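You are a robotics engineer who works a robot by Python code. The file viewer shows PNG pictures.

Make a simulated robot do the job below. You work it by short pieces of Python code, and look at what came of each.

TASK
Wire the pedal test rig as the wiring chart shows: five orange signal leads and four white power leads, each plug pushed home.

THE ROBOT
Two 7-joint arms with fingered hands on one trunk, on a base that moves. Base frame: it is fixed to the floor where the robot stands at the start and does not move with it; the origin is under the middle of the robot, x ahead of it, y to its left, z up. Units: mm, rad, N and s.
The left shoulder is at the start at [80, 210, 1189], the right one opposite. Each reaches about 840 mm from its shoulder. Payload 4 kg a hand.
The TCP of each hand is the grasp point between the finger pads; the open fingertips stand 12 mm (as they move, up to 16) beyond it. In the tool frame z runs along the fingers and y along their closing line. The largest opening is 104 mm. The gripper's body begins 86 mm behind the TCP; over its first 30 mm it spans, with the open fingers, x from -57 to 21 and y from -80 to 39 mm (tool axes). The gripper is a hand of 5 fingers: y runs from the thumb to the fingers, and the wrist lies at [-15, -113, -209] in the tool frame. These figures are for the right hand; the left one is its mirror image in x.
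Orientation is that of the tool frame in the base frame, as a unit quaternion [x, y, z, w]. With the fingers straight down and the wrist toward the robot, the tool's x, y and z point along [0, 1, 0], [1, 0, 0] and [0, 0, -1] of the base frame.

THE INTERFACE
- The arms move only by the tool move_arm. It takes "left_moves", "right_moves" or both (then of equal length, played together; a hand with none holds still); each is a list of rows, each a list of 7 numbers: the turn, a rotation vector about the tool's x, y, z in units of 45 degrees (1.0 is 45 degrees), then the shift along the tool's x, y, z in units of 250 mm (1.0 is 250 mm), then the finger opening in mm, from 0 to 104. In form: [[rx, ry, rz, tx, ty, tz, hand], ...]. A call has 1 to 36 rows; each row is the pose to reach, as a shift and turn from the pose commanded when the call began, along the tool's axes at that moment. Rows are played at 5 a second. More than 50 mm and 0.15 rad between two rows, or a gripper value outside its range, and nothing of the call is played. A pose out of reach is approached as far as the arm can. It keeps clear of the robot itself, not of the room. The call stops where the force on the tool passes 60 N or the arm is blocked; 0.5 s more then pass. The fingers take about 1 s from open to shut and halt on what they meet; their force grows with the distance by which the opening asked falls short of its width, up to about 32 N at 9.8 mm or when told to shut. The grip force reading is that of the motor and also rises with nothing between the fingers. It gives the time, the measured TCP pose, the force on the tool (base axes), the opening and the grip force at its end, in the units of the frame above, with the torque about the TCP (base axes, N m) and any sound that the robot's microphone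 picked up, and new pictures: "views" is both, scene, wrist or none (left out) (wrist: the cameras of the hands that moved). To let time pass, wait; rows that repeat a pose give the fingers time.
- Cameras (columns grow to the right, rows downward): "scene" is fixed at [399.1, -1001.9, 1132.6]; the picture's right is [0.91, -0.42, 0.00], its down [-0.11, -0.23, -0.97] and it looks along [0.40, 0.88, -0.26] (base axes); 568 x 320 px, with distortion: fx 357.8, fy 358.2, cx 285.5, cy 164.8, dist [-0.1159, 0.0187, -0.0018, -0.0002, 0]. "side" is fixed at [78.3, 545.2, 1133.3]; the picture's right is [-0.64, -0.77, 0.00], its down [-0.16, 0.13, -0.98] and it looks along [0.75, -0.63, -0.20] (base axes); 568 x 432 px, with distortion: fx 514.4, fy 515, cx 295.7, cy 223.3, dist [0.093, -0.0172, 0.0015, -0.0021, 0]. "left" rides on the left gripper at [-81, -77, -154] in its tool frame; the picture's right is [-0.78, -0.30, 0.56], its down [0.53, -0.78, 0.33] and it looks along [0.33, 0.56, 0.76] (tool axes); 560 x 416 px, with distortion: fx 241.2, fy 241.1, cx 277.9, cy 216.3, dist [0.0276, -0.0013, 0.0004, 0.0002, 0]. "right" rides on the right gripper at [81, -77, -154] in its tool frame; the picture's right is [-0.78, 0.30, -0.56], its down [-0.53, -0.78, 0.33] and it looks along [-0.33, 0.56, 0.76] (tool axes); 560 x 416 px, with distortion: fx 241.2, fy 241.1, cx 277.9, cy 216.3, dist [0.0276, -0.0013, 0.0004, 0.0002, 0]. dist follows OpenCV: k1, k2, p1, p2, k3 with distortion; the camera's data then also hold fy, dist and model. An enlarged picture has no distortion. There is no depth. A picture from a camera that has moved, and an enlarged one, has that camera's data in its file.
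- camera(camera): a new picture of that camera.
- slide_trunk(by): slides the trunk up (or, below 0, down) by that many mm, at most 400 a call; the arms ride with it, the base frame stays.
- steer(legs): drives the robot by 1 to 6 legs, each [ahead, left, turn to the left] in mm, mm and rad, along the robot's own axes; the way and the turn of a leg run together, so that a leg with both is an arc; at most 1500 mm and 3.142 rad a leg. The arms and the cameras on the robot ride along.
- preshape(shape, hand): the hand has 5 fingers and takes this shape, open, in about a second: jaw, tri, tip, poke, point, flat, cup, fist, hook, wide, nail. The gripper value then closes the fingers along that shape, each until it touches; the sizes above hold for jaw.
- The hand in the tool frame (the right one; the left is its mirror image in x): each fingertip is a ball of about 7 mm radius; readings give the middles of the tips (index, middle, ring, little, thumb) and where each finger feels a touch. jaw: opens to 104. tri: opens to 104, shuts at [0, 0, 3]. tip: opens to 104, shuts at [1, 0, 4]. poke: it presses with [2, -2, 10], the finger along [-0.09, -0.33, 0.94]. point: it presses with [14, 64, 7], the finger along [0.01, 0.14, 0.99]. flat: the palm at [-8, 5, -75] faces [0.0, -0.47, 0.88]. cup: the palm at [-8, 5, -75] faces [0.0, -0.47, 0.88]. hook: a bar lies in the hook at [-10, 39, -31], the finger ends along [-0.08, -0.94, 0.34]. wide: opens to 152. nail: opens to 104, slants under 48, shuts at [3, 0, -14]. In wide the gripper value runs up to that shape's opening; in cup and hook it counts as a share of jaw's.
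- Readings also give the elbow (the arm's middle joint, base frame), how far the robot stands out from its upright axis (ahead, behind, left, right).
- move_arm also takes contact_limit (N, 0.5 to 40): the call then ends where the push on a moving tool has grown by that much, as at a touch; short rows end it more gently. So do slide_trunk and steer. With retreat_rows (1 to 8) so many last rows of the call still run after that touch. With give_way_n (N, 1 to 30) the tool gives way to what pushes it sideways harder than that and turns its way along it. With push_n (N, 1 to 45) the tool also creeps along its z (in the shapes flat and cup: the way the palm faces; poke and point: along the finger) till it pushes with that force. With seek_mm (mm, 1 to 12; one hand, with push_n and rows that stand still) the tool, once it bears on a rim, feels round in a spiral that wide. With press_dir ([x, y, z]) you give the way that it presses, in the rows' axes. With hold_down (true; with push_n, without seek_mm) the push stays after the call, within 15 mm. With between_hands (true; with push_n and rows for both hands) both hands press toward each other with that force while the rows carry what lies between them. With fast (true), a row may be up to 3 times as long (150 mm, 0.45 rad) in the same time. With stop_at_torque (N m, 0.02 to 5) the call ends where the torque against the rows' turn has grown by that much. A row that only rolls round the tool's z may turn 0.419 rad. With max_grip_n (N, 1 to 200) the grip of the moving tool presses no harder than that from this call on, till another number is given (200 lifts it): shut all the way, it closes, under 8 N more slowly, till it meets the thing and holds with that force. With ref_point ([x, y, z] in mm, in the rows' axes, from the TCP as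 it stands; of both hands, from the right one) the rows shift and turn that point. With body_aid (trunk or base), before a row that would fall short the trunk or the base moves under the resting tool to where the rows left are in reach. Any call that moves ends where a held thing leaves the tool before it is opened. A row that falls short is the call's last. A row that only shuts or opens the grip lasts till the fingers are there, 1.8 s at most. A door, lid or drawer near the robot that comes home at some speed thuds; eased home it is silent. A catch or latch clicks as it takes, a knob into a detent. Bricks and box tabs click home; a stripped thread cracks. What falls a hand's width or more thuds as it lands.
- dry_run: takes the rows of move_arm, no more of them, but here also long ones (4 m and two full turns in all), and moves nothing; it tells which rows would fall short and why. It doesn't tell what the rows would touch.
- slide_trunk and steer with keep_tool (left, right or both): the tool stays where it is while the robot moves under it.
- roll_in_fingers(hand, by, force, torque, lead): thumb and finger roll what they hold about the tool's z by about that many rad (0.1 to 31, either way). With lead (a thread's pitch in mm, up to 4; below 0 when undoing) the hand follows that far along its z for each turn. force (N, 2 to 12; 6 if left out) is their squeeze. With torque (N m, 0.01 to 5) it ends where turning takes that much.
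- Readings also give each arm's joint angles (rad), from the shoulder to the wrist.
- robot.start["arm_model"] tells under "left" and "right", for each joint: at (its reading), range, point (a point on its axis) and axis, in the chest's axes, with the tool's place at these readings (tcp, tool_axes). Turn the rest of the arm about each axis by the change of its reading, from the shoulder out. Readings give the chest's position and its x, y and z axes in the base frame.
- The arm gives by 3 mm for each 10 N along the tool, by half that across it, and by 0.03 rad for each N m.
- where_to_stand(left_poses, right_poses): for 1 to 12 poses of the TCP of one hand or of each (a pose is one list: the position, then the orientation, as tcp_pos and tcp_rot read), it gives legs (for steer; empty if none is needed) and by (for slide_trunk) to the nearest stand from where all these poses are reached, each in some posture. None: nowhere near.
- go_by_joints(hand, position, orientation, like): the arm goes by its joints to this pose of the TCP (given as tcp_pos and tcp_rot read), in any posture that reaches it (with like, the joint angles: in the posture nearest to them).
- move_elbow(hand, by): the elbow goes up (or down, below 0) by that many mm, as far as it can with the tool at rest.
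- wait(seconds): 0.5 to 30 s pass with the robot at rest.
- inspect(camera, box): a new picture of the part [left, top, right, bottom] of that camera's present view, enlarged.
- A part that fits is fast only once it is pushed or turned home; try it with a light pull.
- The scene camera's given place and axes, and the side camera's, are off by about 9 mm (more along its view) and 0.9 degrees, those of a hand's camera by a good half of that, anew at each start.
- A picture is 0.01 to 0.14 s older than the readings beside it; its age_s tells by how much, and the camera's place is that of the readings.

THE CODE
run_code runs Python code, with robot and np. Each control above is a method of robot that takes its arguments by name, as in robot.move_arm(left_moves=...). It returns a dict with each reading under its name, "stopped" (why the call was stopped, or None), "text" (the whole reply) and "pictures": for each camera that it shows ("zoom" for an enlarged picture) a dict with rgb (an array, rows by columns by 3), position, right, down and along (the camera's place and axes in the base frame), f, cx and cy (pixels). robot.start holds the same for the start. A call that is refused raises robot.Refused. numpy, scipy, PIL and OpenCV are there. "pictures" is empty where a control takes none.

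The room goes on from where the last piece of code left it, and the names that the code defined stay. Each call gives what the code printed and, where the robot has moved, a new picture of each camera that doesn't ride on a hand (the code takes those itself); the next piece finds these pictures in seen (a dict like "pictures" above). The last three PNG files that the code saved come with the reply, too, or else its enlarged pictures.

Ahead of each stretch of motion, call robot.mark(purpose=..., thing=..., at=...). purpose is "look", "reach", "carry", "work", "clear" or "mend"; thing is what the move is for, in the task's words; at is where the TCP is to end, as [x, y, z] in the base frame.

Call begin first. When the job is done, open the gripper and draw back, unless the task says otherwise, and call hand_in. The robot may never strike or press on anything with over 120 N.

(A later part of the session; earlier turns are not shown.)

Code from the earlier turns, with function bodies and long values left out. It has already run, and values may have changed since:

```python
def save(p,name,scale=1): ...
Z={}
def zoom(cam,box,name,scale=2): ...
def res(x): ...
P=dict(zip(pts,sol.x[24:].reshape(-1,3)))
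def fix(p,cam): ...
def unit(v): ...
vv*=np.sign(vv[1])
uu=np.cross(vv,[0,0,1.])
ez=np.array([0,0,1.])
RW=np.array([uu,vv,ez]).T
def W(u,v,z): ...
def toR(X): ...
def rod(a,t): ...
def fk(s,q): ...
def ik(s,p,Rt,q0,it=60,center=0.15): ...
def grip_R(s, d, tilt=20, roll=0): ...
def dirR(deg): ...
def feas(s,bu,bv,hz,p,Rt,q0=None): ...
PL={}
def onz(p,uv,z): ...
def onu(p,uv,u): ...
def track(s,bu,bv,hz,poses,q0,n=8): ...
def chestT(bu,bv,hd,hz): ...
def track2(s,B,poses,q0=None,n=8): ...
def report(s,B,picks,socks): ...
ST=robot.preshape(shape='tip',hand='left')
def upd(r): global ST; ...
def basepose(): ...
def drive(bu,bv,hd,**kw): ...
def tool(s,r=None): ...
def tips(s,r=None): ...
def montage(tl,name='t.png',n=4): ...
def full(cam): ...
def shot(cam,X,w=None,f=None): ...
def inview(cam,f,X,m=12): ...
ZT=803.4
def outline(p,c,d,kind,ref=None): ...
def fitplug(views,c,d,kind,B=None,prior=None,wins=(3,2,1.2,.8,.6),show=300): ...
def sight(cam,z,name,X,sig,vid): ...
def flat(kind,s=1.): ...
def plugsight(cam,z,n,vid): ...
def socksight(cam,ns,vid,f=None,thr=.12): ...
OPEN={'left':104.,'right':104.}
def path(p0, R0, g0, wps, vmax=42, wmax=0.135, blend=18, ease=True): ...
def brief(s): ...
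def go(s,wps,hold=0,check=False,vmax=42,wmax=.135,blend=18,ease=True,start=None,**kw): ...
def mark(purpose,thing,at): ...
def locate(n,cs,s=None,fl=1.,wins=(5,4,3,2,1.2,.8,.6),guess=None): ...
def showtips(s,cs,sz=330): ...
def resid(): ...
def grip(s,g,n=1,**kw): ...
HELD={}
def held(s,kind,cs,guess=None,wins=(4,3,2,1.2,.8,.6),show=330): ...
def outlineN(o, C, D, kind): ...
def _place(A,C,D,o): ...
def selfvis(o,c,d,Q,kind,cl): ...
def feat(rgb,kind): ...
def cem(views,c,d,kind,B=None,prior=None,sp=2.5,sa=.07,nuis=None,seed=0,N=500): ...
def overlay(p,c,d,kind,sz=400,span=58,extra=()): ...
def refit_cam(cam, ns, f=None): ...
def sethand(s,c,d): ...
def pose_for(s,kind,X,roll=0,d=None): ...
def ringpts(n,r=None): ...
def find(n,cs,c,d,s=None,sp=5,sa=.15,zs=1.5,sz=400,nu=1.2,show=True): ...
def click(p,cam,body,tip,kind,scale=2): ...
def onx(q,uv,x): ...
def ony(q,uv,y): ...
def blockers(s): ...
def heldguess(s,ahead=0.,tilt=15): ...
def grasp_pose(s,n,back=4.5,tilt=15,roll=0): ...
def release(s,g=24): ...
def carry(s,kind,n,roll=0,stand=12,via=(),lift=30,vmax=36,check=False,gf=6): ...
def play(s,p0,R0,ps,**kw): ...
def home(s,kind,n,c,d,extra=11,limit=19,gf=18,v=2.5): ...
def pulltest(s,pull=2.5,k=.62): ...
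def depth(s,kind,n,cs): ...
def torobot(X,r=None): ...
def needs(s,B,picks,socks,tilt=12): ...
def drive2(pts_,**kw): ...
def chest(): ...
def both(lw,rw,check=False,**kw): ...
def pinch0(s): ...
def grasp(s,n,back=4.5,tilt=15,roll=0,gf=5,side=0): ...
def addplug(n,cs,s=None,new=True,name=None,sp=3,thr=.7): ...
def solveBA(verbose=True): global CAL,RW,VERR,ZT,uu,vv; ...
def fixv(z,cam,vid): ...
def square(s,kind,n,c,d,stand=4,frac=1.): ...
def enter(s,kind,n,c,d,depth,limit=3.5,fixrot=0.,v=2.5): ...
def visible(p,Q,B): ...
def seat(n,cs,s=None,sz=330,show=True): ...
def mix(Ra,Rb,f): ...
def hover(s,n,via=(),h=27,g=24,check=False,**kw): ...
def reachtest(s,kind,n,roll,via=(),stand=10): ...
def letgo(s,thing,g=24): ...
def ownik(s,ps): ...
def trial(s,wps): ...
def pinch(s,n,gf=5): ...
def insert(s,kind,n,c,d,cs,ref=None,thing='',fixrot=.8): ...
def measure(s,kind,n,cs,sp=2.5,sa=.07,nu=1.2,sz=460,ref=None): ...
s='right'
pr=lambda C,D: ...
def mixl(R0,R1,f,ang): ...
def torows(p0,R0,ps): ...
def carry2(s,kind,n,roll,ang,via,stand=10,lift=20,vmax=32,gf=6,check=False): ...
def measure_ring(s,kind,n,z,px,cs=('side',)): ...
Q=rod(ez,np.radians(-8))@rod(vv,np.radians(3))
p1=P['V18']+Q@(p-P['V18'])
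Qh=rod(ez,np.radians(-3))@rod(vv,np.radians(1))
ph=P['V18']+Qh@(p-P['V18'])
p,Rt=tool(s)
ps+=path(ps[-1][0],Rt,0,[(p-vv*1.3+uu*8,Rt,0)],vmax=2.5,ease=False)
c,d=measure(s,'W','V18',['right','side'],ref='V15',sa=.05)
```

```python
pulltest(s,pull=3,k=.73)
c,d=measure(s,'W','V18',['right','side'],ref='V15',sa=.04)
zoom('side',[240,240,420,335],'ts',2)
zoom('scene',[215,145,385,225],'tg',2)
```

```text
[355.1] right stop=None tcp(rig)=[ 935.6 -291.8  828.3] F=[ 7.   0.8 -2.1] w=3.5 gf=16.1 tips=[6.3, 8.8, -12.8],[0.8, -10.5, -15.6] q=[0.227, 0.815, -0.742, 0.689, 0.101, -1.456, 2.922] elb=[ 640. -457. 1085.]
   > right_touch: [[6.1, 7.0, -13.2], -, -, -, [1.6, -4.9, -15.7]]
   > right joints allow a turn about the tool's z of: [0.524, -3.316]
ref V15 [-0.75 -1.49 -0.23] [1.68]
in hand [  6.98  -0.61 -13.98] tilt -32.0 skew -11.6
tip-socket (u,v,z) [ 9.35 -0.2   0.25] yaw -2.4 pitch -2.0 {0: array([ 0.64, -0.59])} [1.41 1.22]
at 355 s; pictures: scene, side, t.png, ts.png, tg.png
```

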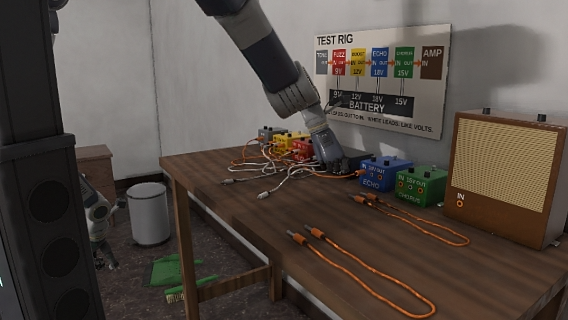

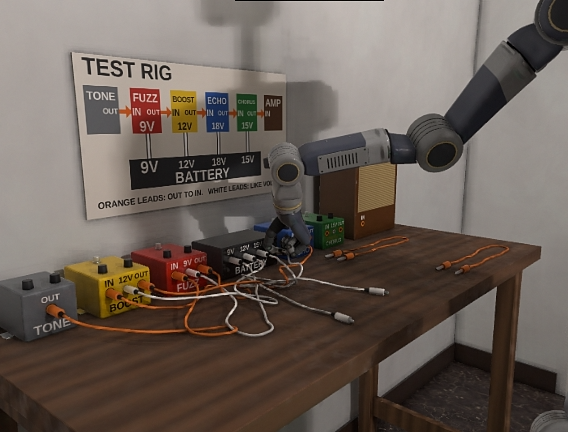

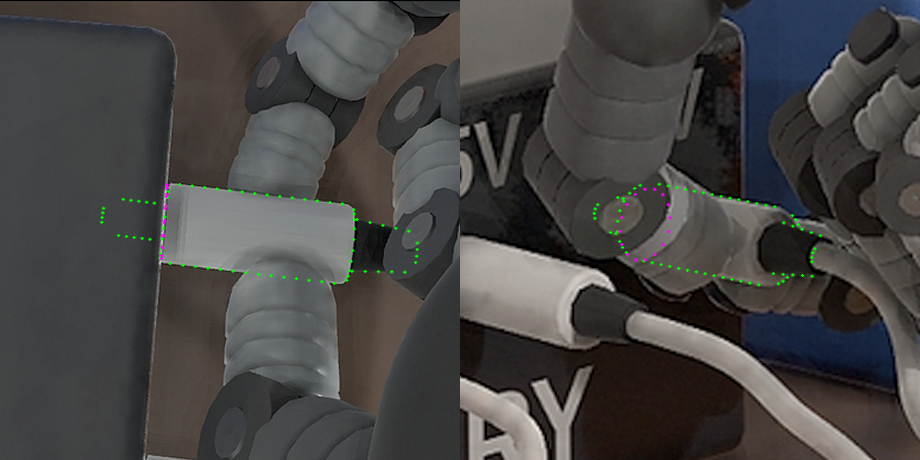

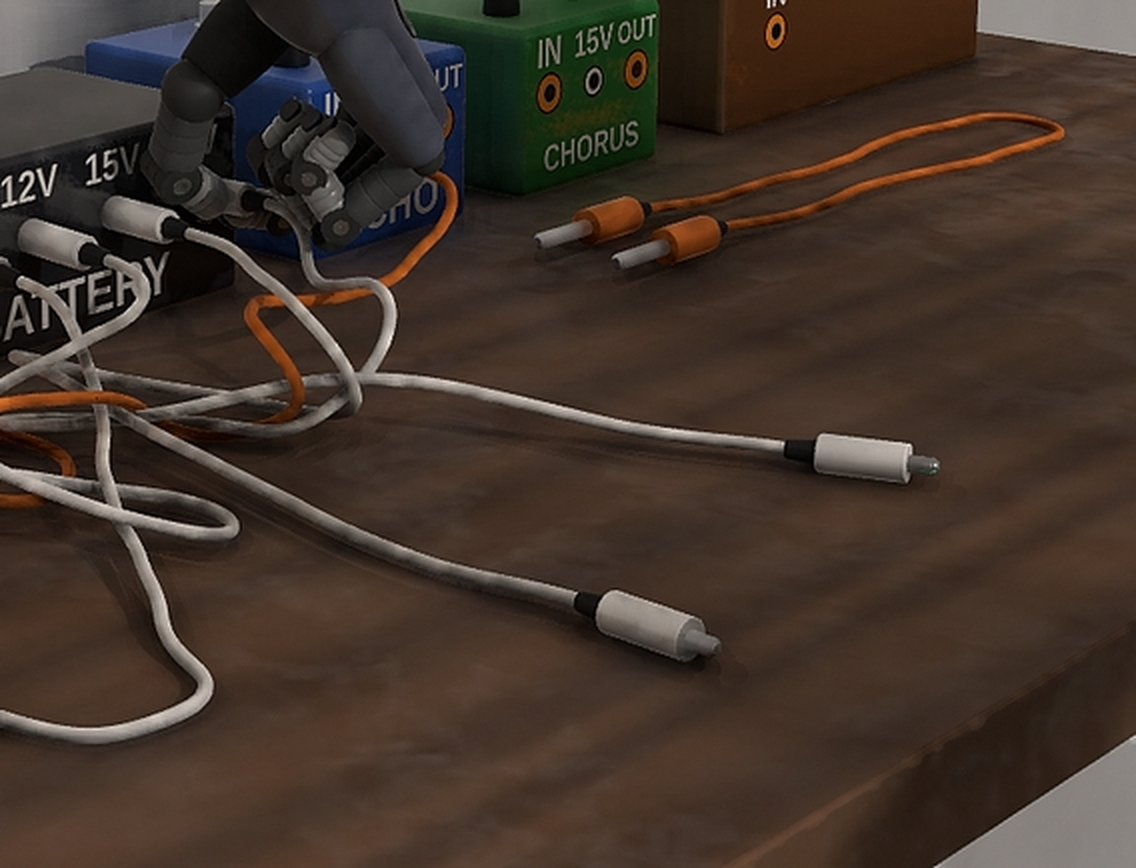

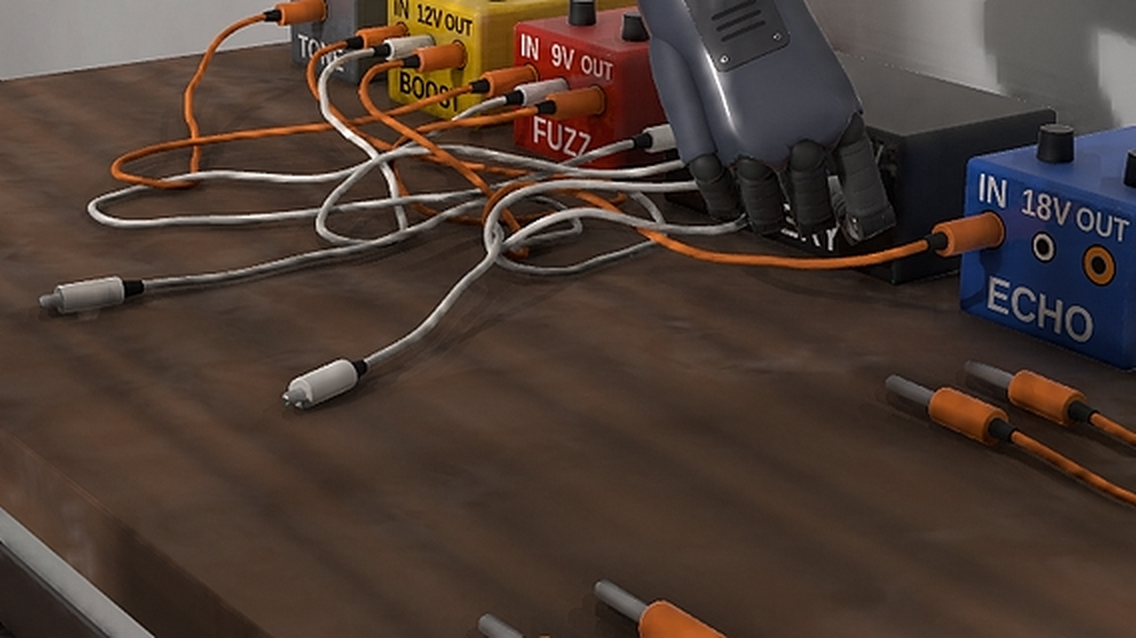

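```python
c0,d0=click(Z['ts'],'side',(862,458),(937,465),'W'); find('W4a',['side','scene'],c0,d0,sp=2.5,sa=.08,show=False)
c0,d0=click(Z['ts'],'side',(650,625),(718,646),'W'); find('W3a',['side','scene'],c0,d0,sp=2.5,sa=.08,show=False)
pg,Rg=grasp_pose(s,'W4a',5)
A=letgo(s,'white plug in BATTERY 18V',g=20.5); Rt=A[1]
wps=[A,(W(830,-300,893),mixl(Rt,Rg,.3,205),24),(W(730,-295,875),mixl(Rt,Rg,.7,205),24),(pg+ez*27,Rg,24)]
trial(s,wps)
mark('reach','white lead, free plug (for ECHO 18V)',pg)
go(s,wps,blend=10,hold=1)
T=find('W4a',['right'],*PL['W4a'],s,zs=.5,sp=2,sa=.05,show=False,sz=400)+seat('V18',['side','scene'],s,show=False,sz=400)[1]; montage(T,n=3)
zoom('side',[200,220,400,325],'ts',2)
```

```text
W4a [ 667.07 -299.23  805.92] yaw -159.8 pitch 0.1 moved [-0.51  0.03  0.07] {} [1.23 1.32]
W3a [ 637.72 -147.04  805.99] yaw 175.8 pitch 0.4 moved [-0.31  0.53  0.14] {} [1.23 1.04]
[357.6] right stop=None tcp(rig)=[ 935.7 -292.5  828.9] F=[-0.5  0.4  2.4] w=21.7 gf=0.1 tips=[2.5, 18.3, -13.0],[2.8, -17.1, -15.3] q=[0.222, 0.824, -0.738, 0.675, 0.105, -1.454, 2.918] elb=[ 638. -457. 1083.]
   > right_touch: [-, [-11.5, 9.3, -22.2], -, -, -]
   > right joints allow a turn about the tool's z of: [0.524, -3.316]
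30 every row is in reach

own ik [ 0.82  0.38 -0.91  1.26  0.98 -1.58 -1.26] 0.0 0.42 elbow [ 528. -551. 1018.] wrist [ 774. -379. 1018.]
[364.4] right stop=None tcp(rig)=[ 667.3 -294.5  819.4] F=[ 0.5  0.3 -0.5] w=22.5 gf=0.0 tips=[1.6, 19.1, -13.4],[2.5, -18.8, -15.5] q=[1.033, 0.543, -1.375, 1.299, 1.23, -1.393, -1.159] elb=[ 564. -600. 1042.]
   > right joints allow a turn about the tool's z of: [2.793, -2.094]
W4a [ 663.88 -298.26  806.12] yaw -159.9 pitch -0.1 moved [-3.19  0.97  0.2 ] {} [1.34]
V18 gap -9.03 [ 0.02 -0.58] [1.04 0.85]
at 364 s; pictures: scene, side, t.png, ts.png
```

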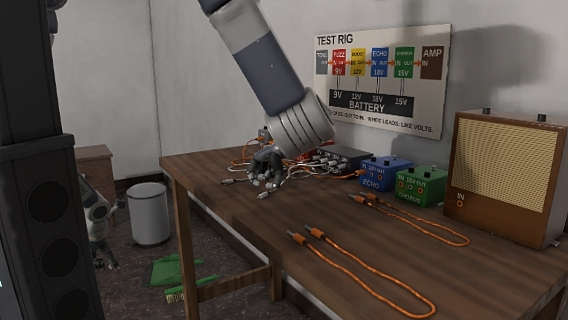

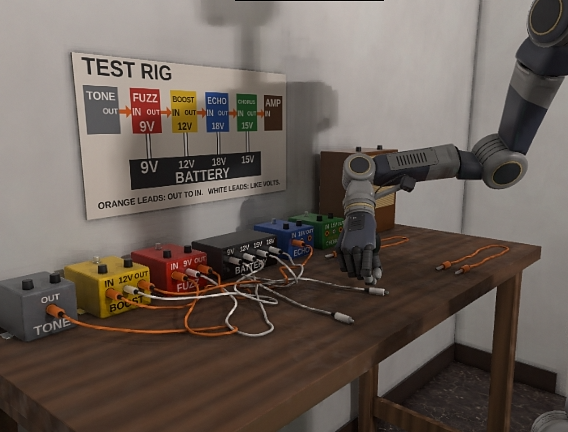

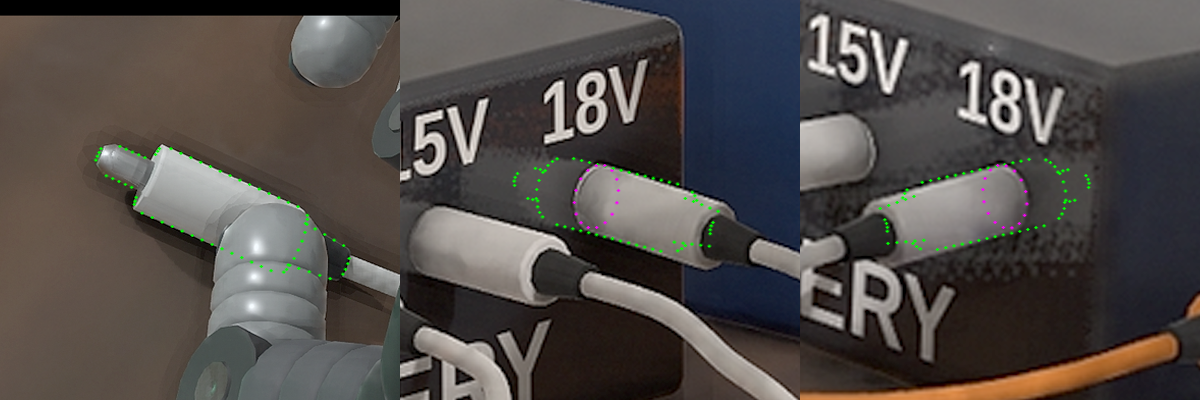

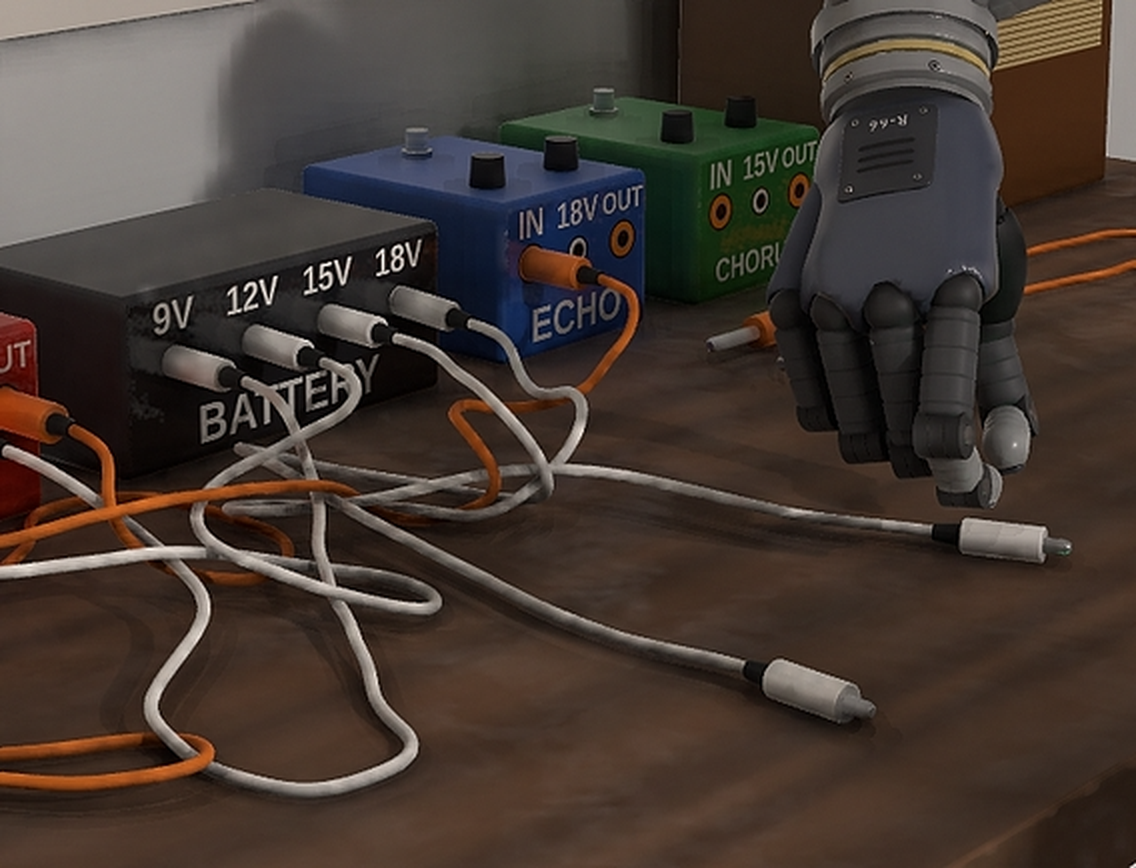

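```python
ok=grasp(s,'W4a',back=5,gf=7.5,side=0)
print(ok)
via=[(W(715,-335,862),.2),(W(810,-370,895),.62)]
if ok: carry2(s,'W','EP',-28,-200,via,check=True)
save(shot('right',PL['W4a'][0],w=160),'a.png',1.3)
```

```text
[366.4] right stop=stopped in row 7 (right hand): the force on the tool changed by as much as was asked; the commanded pose now lies on the row's line, as far along as the tool got tcp(rig)=[ 667.3 -296.4  792.7] F=[-0.2  0.   0.2] w=23.0 gf=0.1 tips=[3.0, 18.9, -14.3],[2.9, -20.1, -14.4] q=[1.002, 0.525, -1.365, 1.204, 1.236, -1.358, -1.227] elb=[ 565. -591. 1042.]
   > right_touch: [-, -, -, -, [-2.1, -21.9, -6.8]]
   > right joints allow a turn about the tool's z of: [2.618, -1.92]
   > stopped in row 7 (right hand): the force on the tool changed by as much as was asked; the commanded pose now lies on the row's line, as far along as the tool got
touch at [-0.37 -0.61 -0.57]
[368.1] right stop=None tcp(rig)=[ 668.8 -297.3  793.4] F=[-0.3 -0.7  3.5] w=6.0 gf=7.9 tips=[4.0, 8.7, -14.2],[3.0, -13.6, -15.9] q=[0.997, 0.529, -1.36, 1.197, 1.241, -1.354, -1.232] elb=[ 568. -593. 1039.]
   > right_touch: [[3.9, 4.5, -12.0], -, -, -, [3.0, -7.2, -14.1]]
   > right joints allow a turn about the tool's z of: [2.618, -1.92]
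guess (array([  7.55,  -2.43, -10.96]), array([ 0.96, -0.02,  0.27]))
True
28 every row is in reach

own ik [ 0.49  0.62 -0.37  0.95 -0.02 -1.42  2.13] 0.0 0.59 elbow [ 596. -507. 1047.] wrist [ 875. -396. 1058.]
at 368 s; pictures: scene, side, a.png
```

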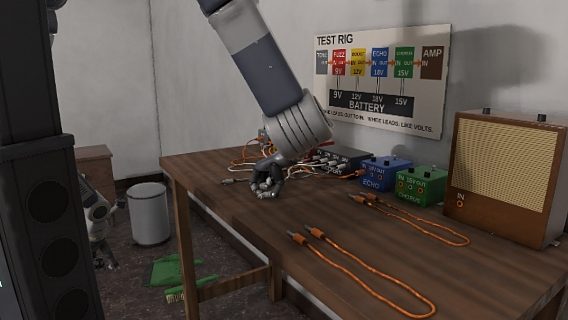

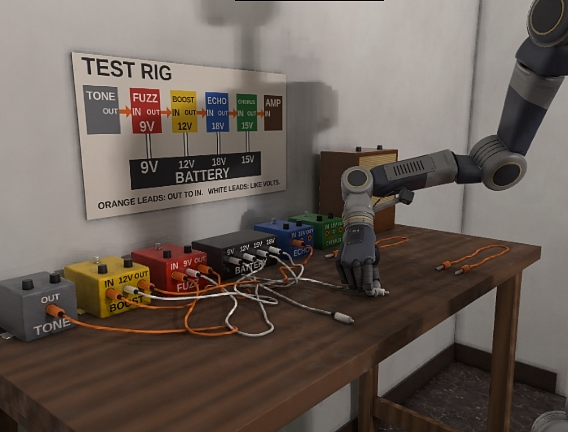

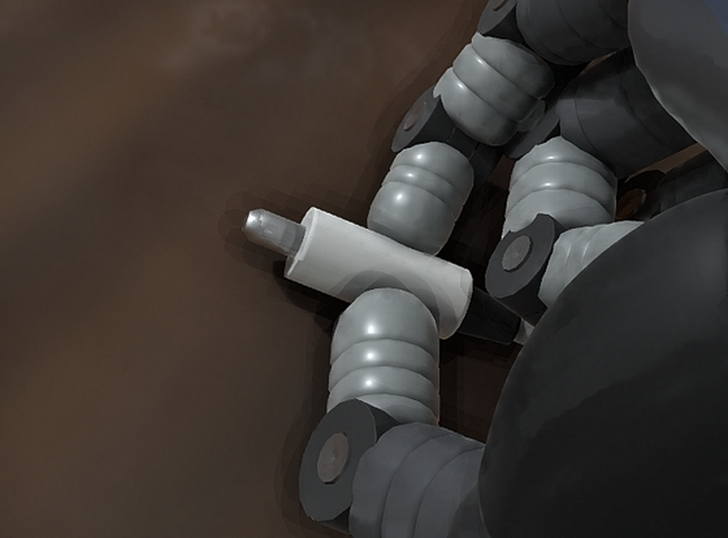

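```python
p,Rt=tool(s); pp0,Rp0=pose_for(s,'W',P['EP']-uu*10,0)
wps=[(p+ez*25,Rt,0),(W(700,-305,870),mixl(Rt,Rp0,.15,-200),0),(W(765,-325,918),mixl(Rt,Rp0,.55,-200),0),(W(815,-365,905),mixl(Rt,Rp0,.97,-200),0)]
trial(s,wps)
mark('carry','white lead to ECHO 18V',P['EP']-uu*35)
ps=path(p,Rt,0,[(p+ez*12,Rt,0)],vmax=7,ease=False)+path(p+ez*12,Rt,0,wps,28,.135,12)
play(s,p,Rt,ps)
c,d=measure(s,'W','EP',['right','side'],sa=.14)
zoom('side',[200,190,400,325],'ts',2)
zoom('scene',[235,125,385,225],'tg',2)
```

```text
27 every row is in reach

own ik [ 0.09  0.44 -0.34  1.36 -0.55 -1.97  2.16] 0.0 0.03 elbow [ 537. -468. 1021.] wrist [ 736. -257. 1103.]
[375.7] right stop=stopped in row 22 (right hand): the held thing left the tool; the commanded pose is now the measured one tcp(rig)=[ 775.5 -334.5  913.6] F=[-0.9 -0.4  0.3] w=0.0 gf=4.9 tips=[3.3, 5.2, -13.2],[2.6, -7.3, -16.1] q=[-0.787, -0.023, 0.691, 1.897, -0.415, -1.325, 1.098] elb=[ 424. -532. 1002.]
   > right joints allow a turn about the tool's z of: [3.142, -2.269]
   > heard: thud
   > stopped in row 22 (right hand): the held thing left the tool; the commanded pose is now the measured one
in hand [  9.45  -7.12 -13.99] tilt 5.2 skew -5.1
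tip-socket (u,v,z) [-172.09  102.7    96.2 ] yaw 74.8 pitch 20.7 {0: array([-2.23,  0.27])} [0.34 0.77]
at 376 s; pictures: scene, side, t.png, ts.png, tg.png
```

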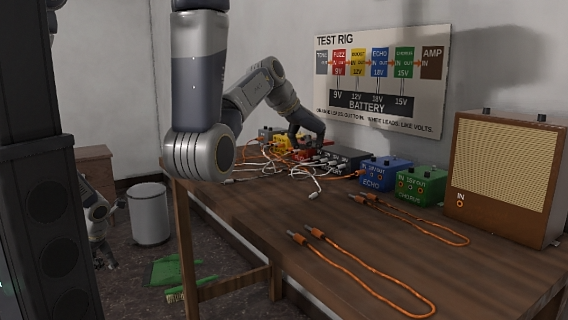

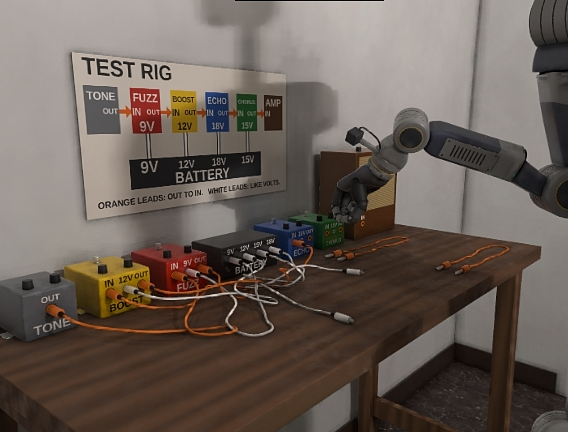

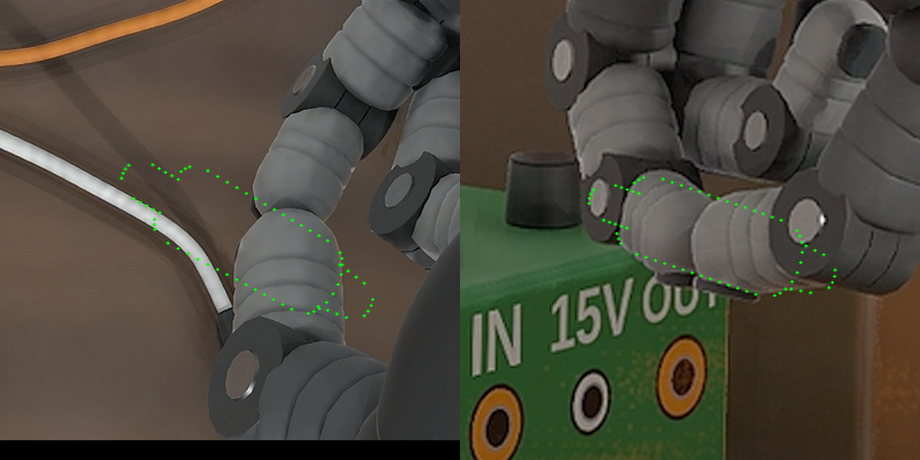

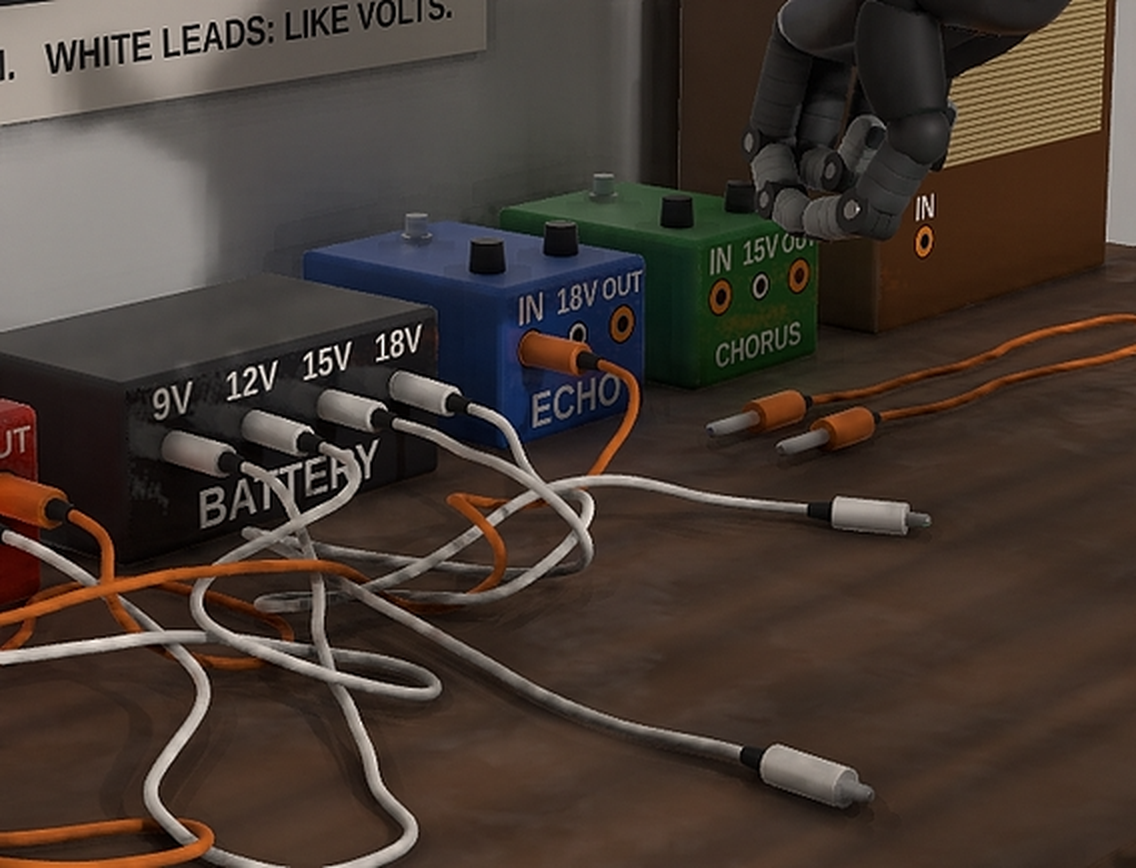

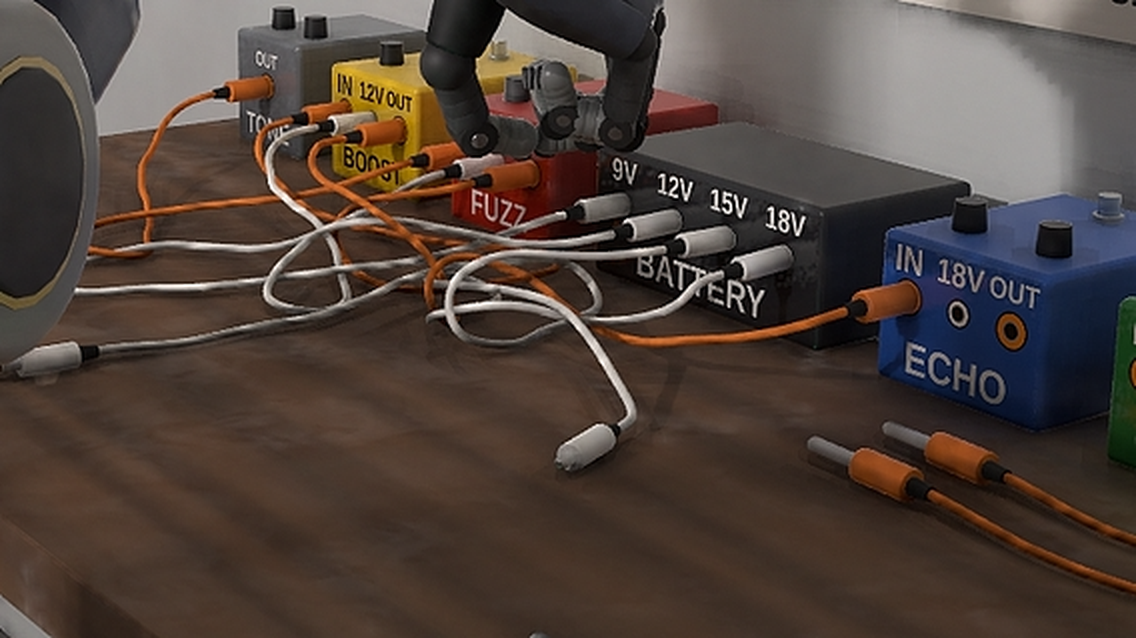

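```python
c0,d0=click(Z['ts'],'side',(870,516),(929,519),'W'); T=find('W4a',['side','scene'],c0,d0,sp=2.5,sa=.1,show=False); montage(T,n=2)
save(full('right'),'r.png',2)
def rev_pose(n,back=2):
    c,d=PL[n]; dh=-unit([d[0],d[1],0]); Rg=grip_R(s,dh,15,0); X=c-back*d; X=np.r_[X[:2],ZT+6.0]; return X-Rg@pinch0(s),Rg
pg,Rg=rev_pose('W4a'); print(toR(pg))
trial(s,[(pg+ez*27,Rg,20)])
ff=fix(full('right'),'right')
```

```text
W4a [ 772.9  -373.64  805.98] yaw -157.0 pitch -0.0 moved [-0.02 -0.13  0.13] {} [1.29 1.32]
[ 775.67 -373.55  793.27]
8 every row is in reach

own ik [-0.79  0.15  0.69  1.44 -0.78 -1.52  1.94] 0.0 0.49 elbow [ 430. -479. 1002.] wrist [ 668. -296. 1018.]
at 376 s; pictures: scene, side, t.png, r.png
```

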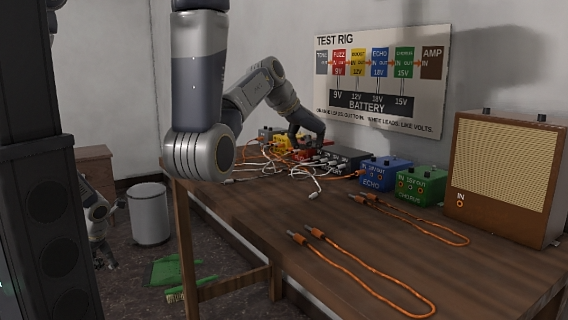

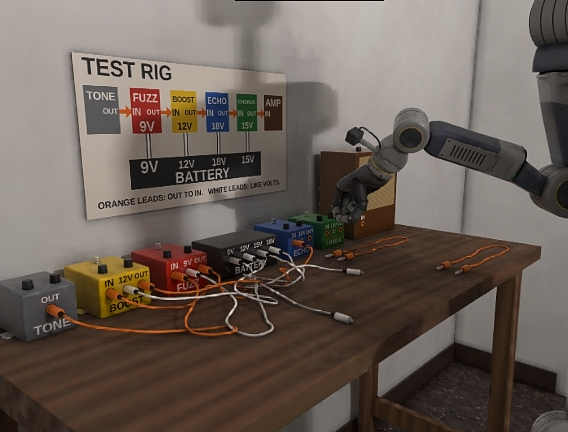

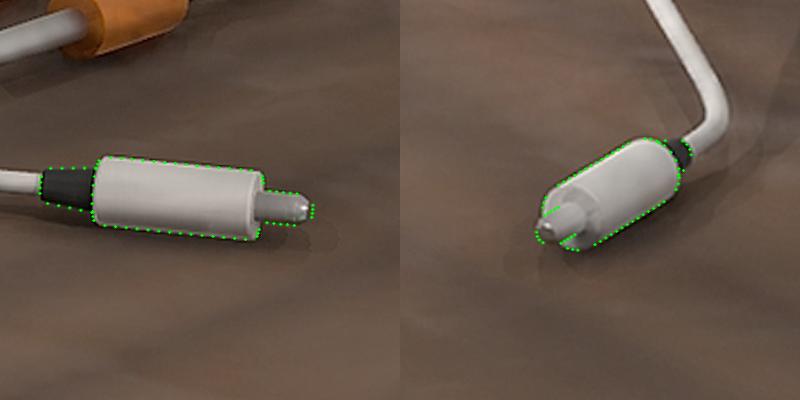

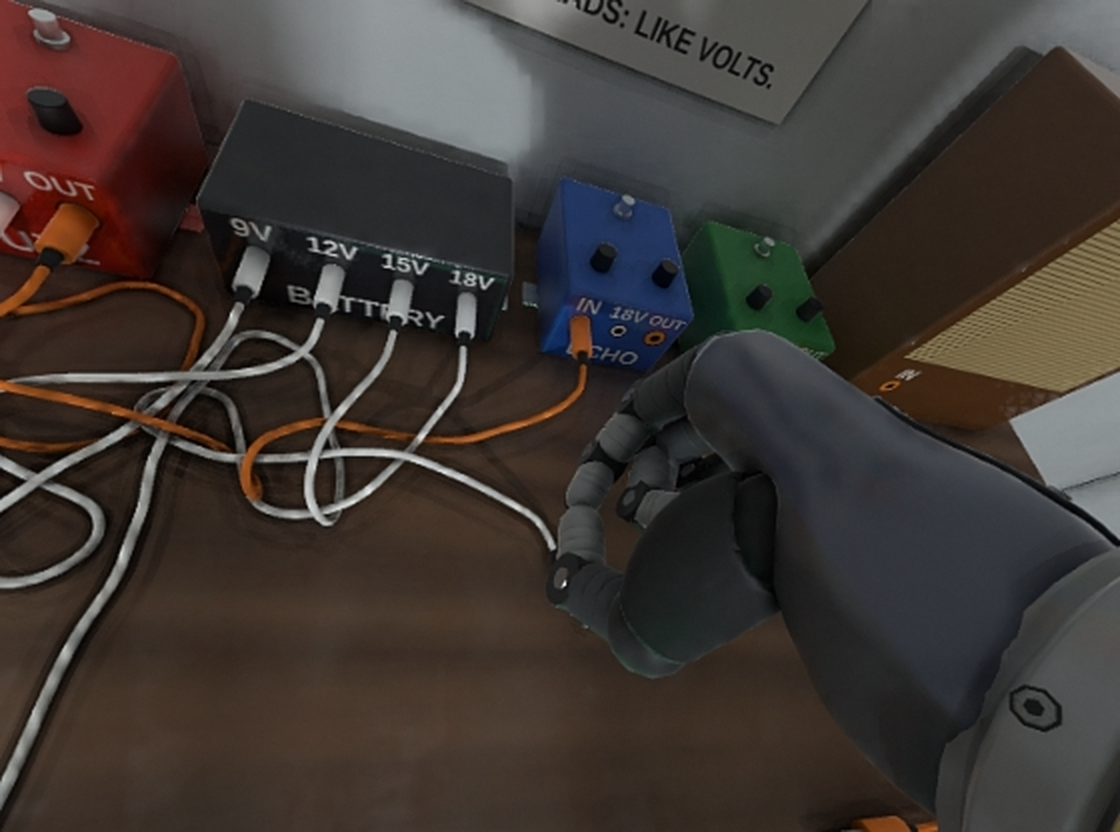

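```python
mark('mend','dropped white plug (for ECHO 18V)',pg)
go(s,[(pg+ez*27,Rg,21)],hold=1,vmax=30)
z=fix(shot('right',PL['W4a'][0]),'right')
T=find('W4a',['right'],*PL['W4a'],s,zs=.5,sp=2,sa=.04,show=False,sz=400); montage(T,n=1)
save(full('right'),'r.png',2)
```

```text
[377.8] right stop=None tcp(rig)=[ 776.1 -373.8  821.7] F=[0.4 0.5 0.5] w=21.1 gf=0.2 tips=[3.4, 18.0, -12.7],[1.6, -17.3, -14.8] q=[-0.773, 0.136, 0.654, 1.461, -0.771, -1.534, 1.955] elb=[ 435. -486. 1002.]
   > right joints allow a turn about the tool's z of: [2.793, -2.443]
W4a [ 772.19 -375.12  805.65] yaw -157.2 pitch -0.5 moved [-0.72 -1.48 -0.32] {} [1.24]
at 378 s; pictures: scene, side, t.png, r.png
```

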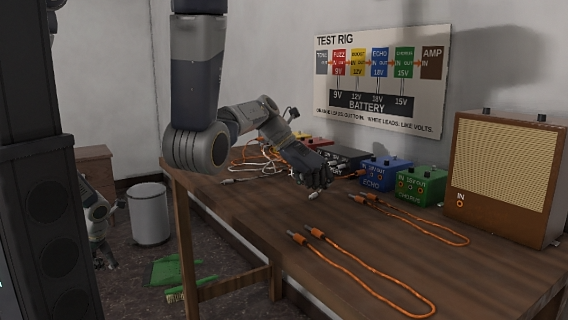

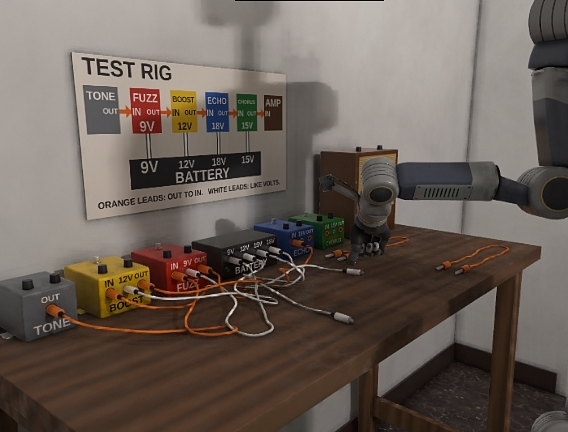

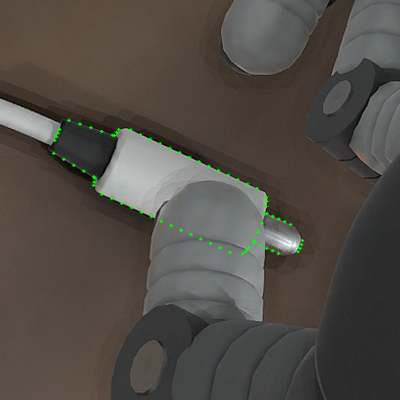

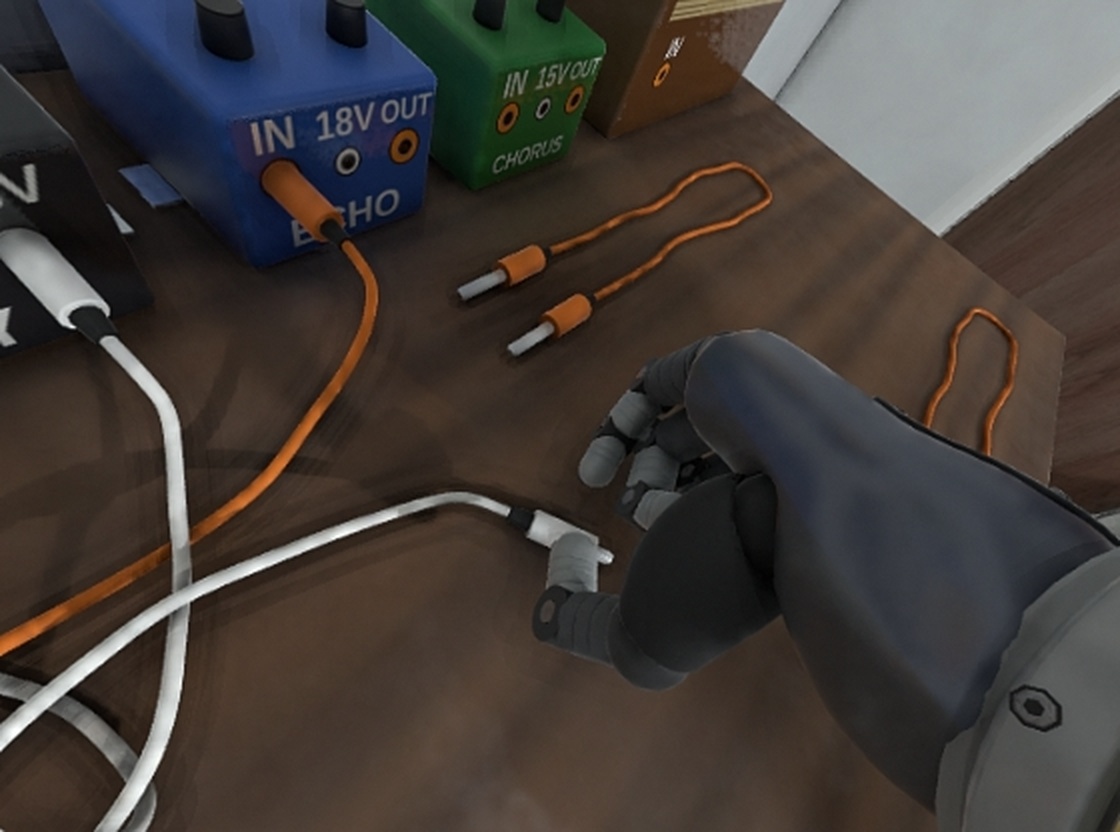

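```python
def press_pinch(s,pg,Rg,gf=6,push=4):
    g=OPEN[s]
    go(s,[(pg+ez*14,Rg,g),(pg-ez*5,Rg,g)],vmax=5,ease=False,blend=3,contact_limit=3)
    e=(tool(s)[0]-pg)@RW; print('touch at',e)
    if e[2]>2.6 or e[2]<-4.5: print('NOT AT THE TABLE'); return False
    pd=[float(x) for x in tool(s)[1].T@(-ez)]
    upd(robot.move_arm(**{s+'_moves':[[0,0,0,0,0,0,g]]*3+[[0,0,0,0,0,0,0]]*2},max_grip_n=gf,push_n=push,press_dir=pd)); OPEN[s]=0; brief(s)
    return ST[s+'_gripper_width']>2
def guess(s,n):
    p,Rt=tool(s); c,d=PL[n]; ch=Rt.T@(c-p); dh_=Rt.T@d; dh_[1]=-.025*np.sign(dh_[0]); dh_=unit(dh_); p0=pinch0(s)+[0,-1.3,0]
    HELD[s]=(p0+dh_*((ch-p0)@dh_-.5),dh_); print('guess',HELD[s])
pg,Rg=rev_pose('W4a',2)
ok=press_pinch(s,pg,Rg); print(ok); guess(s,'W4a')
p,Rt=tool(s)
def Rz(a,R0): return rod(ez,np.radians(a))@R0
wps=[(p+ez*8,Rt,0),(W(762,-392,801),Rz(50,Rt),0),(W(770,-410,801),Rz(110,Rt),0),(W(790,-406,800),Rz(172,Rt),0)]
trial(s,wps)
save(shot('right',PL['W4a'][0],w=160),'a.png',1.3)
```

```text
[379.8] right stop=stopped in row 7 (right hand): the force on the tool changed by as much as was asked; the commanded pose now lies on the row's line, as far along as the tool got tcp(rig)=[ 775.6 -373.4  792.9] F=[-1.  -0.3  0.2] w=21.1 gf=0.2 tips=[3.4, 18.0, -12.7],[1.6, -17.3, -14.8] q=[-0.766, 0.131, 0.649, 1.372, -0.773, -1.466, 2.014] elb=[ 432. -484. 1000.]
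   > right_touch: [-, -, -, -, [-1.9, -21.1, -7.1]]
   > right joints allow a turn about the tool's z of: [2.793, -2.618]
   > stopped in row 7 (right hand): the force on the tool changed by as much as was asked; the commanded pose now lies on the row's line, as far along as the tool got
touch at [ 0.7   1.61 -0.37]
[381.3] right stop=None tcp(rig)=[ 776.1 -374.1  794.1] F=[0.  0.2 2.3] w=9.8 gf=5.9 tips=[3.6, 10.8, -14.3],[3.3, -14.1, -15.2] q=[-0.766, 0.133, 0.649, 1.368, -0.775, -1.464, 2.018] elb=[ 434. -485. 1003.]
   > right_touch: [[-0.6, 9.6, -9.9], -, -, -, [0.7, -11.0, -11.2]]
   > right joints allow a turn about the tool's z of: [2.793, -2.618]
True
guess (array([ -0.16,  -2.23, -13.05]), array([-0.97,  0.02, -0.25]))
23 every row is in reach

own ik [-1.87 -0.89  1.6   0.81  1.74 -1.34 -1.54] 162.6 0.0 elbow [ 597. -679. 1113.] wrist [ 865. -607.  998.]
at 381 s; pictures: scene, side, a.png
```

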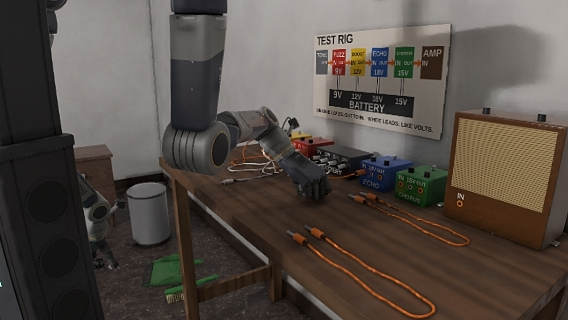

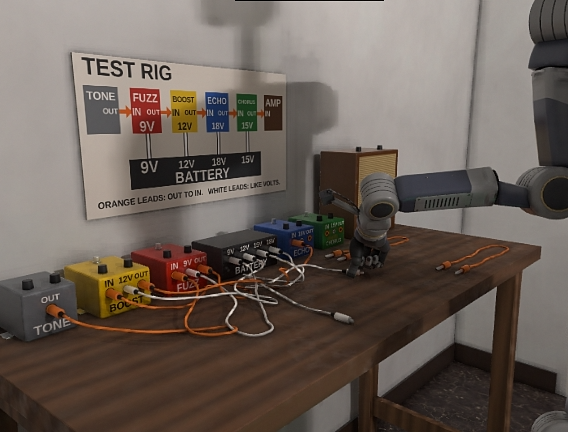

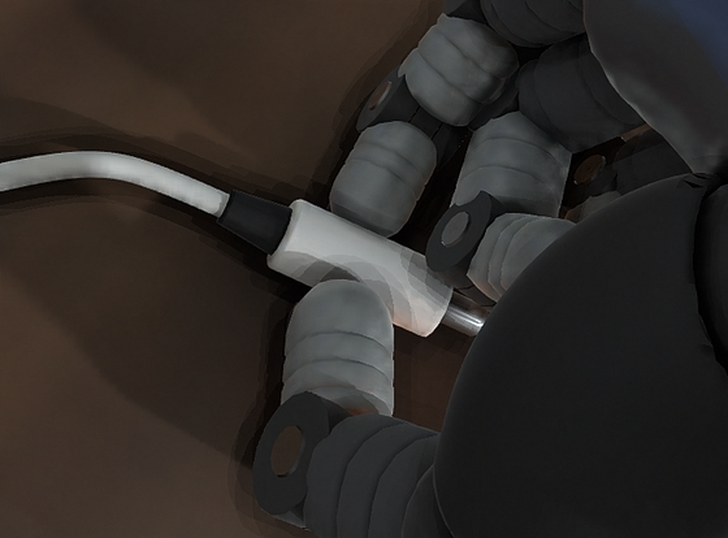

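```python
mark('mend','white plug, turned to face ECHO 18V',wps[-1][0])
ps=path(p,Rt,0,[(p+ez*7,Rt,0)],vmax=4,ease=False)+path(p+ez*7,Rt,0,wps[1:],20,.125,10)
play(s,p,Rt,ps)
c,d=measure(s,'W','EP',['right','side'],sa=.1); print(toR(c))
zoom('side',[240,220,400,305],'ts',2)
save(full('right'),'r.png',2)
```

```text
[389.0] right stop=None tcp(rig)=[ 788.9 -406.1  797.2] F=[-0.  -0.2 -0.2] w=7.3 gf=3.2 tips=[2.6, 9.3, -12.6],[3.3, -12.7, -14.9] q=[0.555, 0.583, -0.063, 0.778, 0.618, -1.74, -1.709] elb=[ 589. -512. 1043.]
   > right_touch: [[3.9, 4.7, -12.1], -, -, -, [1.8, -5.7, -13.8]]
   > right joints allow a turn about the tool's z of: [4.014, -0.698]
in hand [  0.9   -0.47 -11.64] tilt 170.4 skew -10.8
tip-socket (u,v,z) [-134.08    4.22  -35.4 ] yaw 4.2 pitch -5.8 {0: array([-0.59, -1.34])} [1.24 1.08]
[ 791.21 -405.94  808.65]
at 389 s; pictures: scene, side, t.png, ts.png, r.png
```

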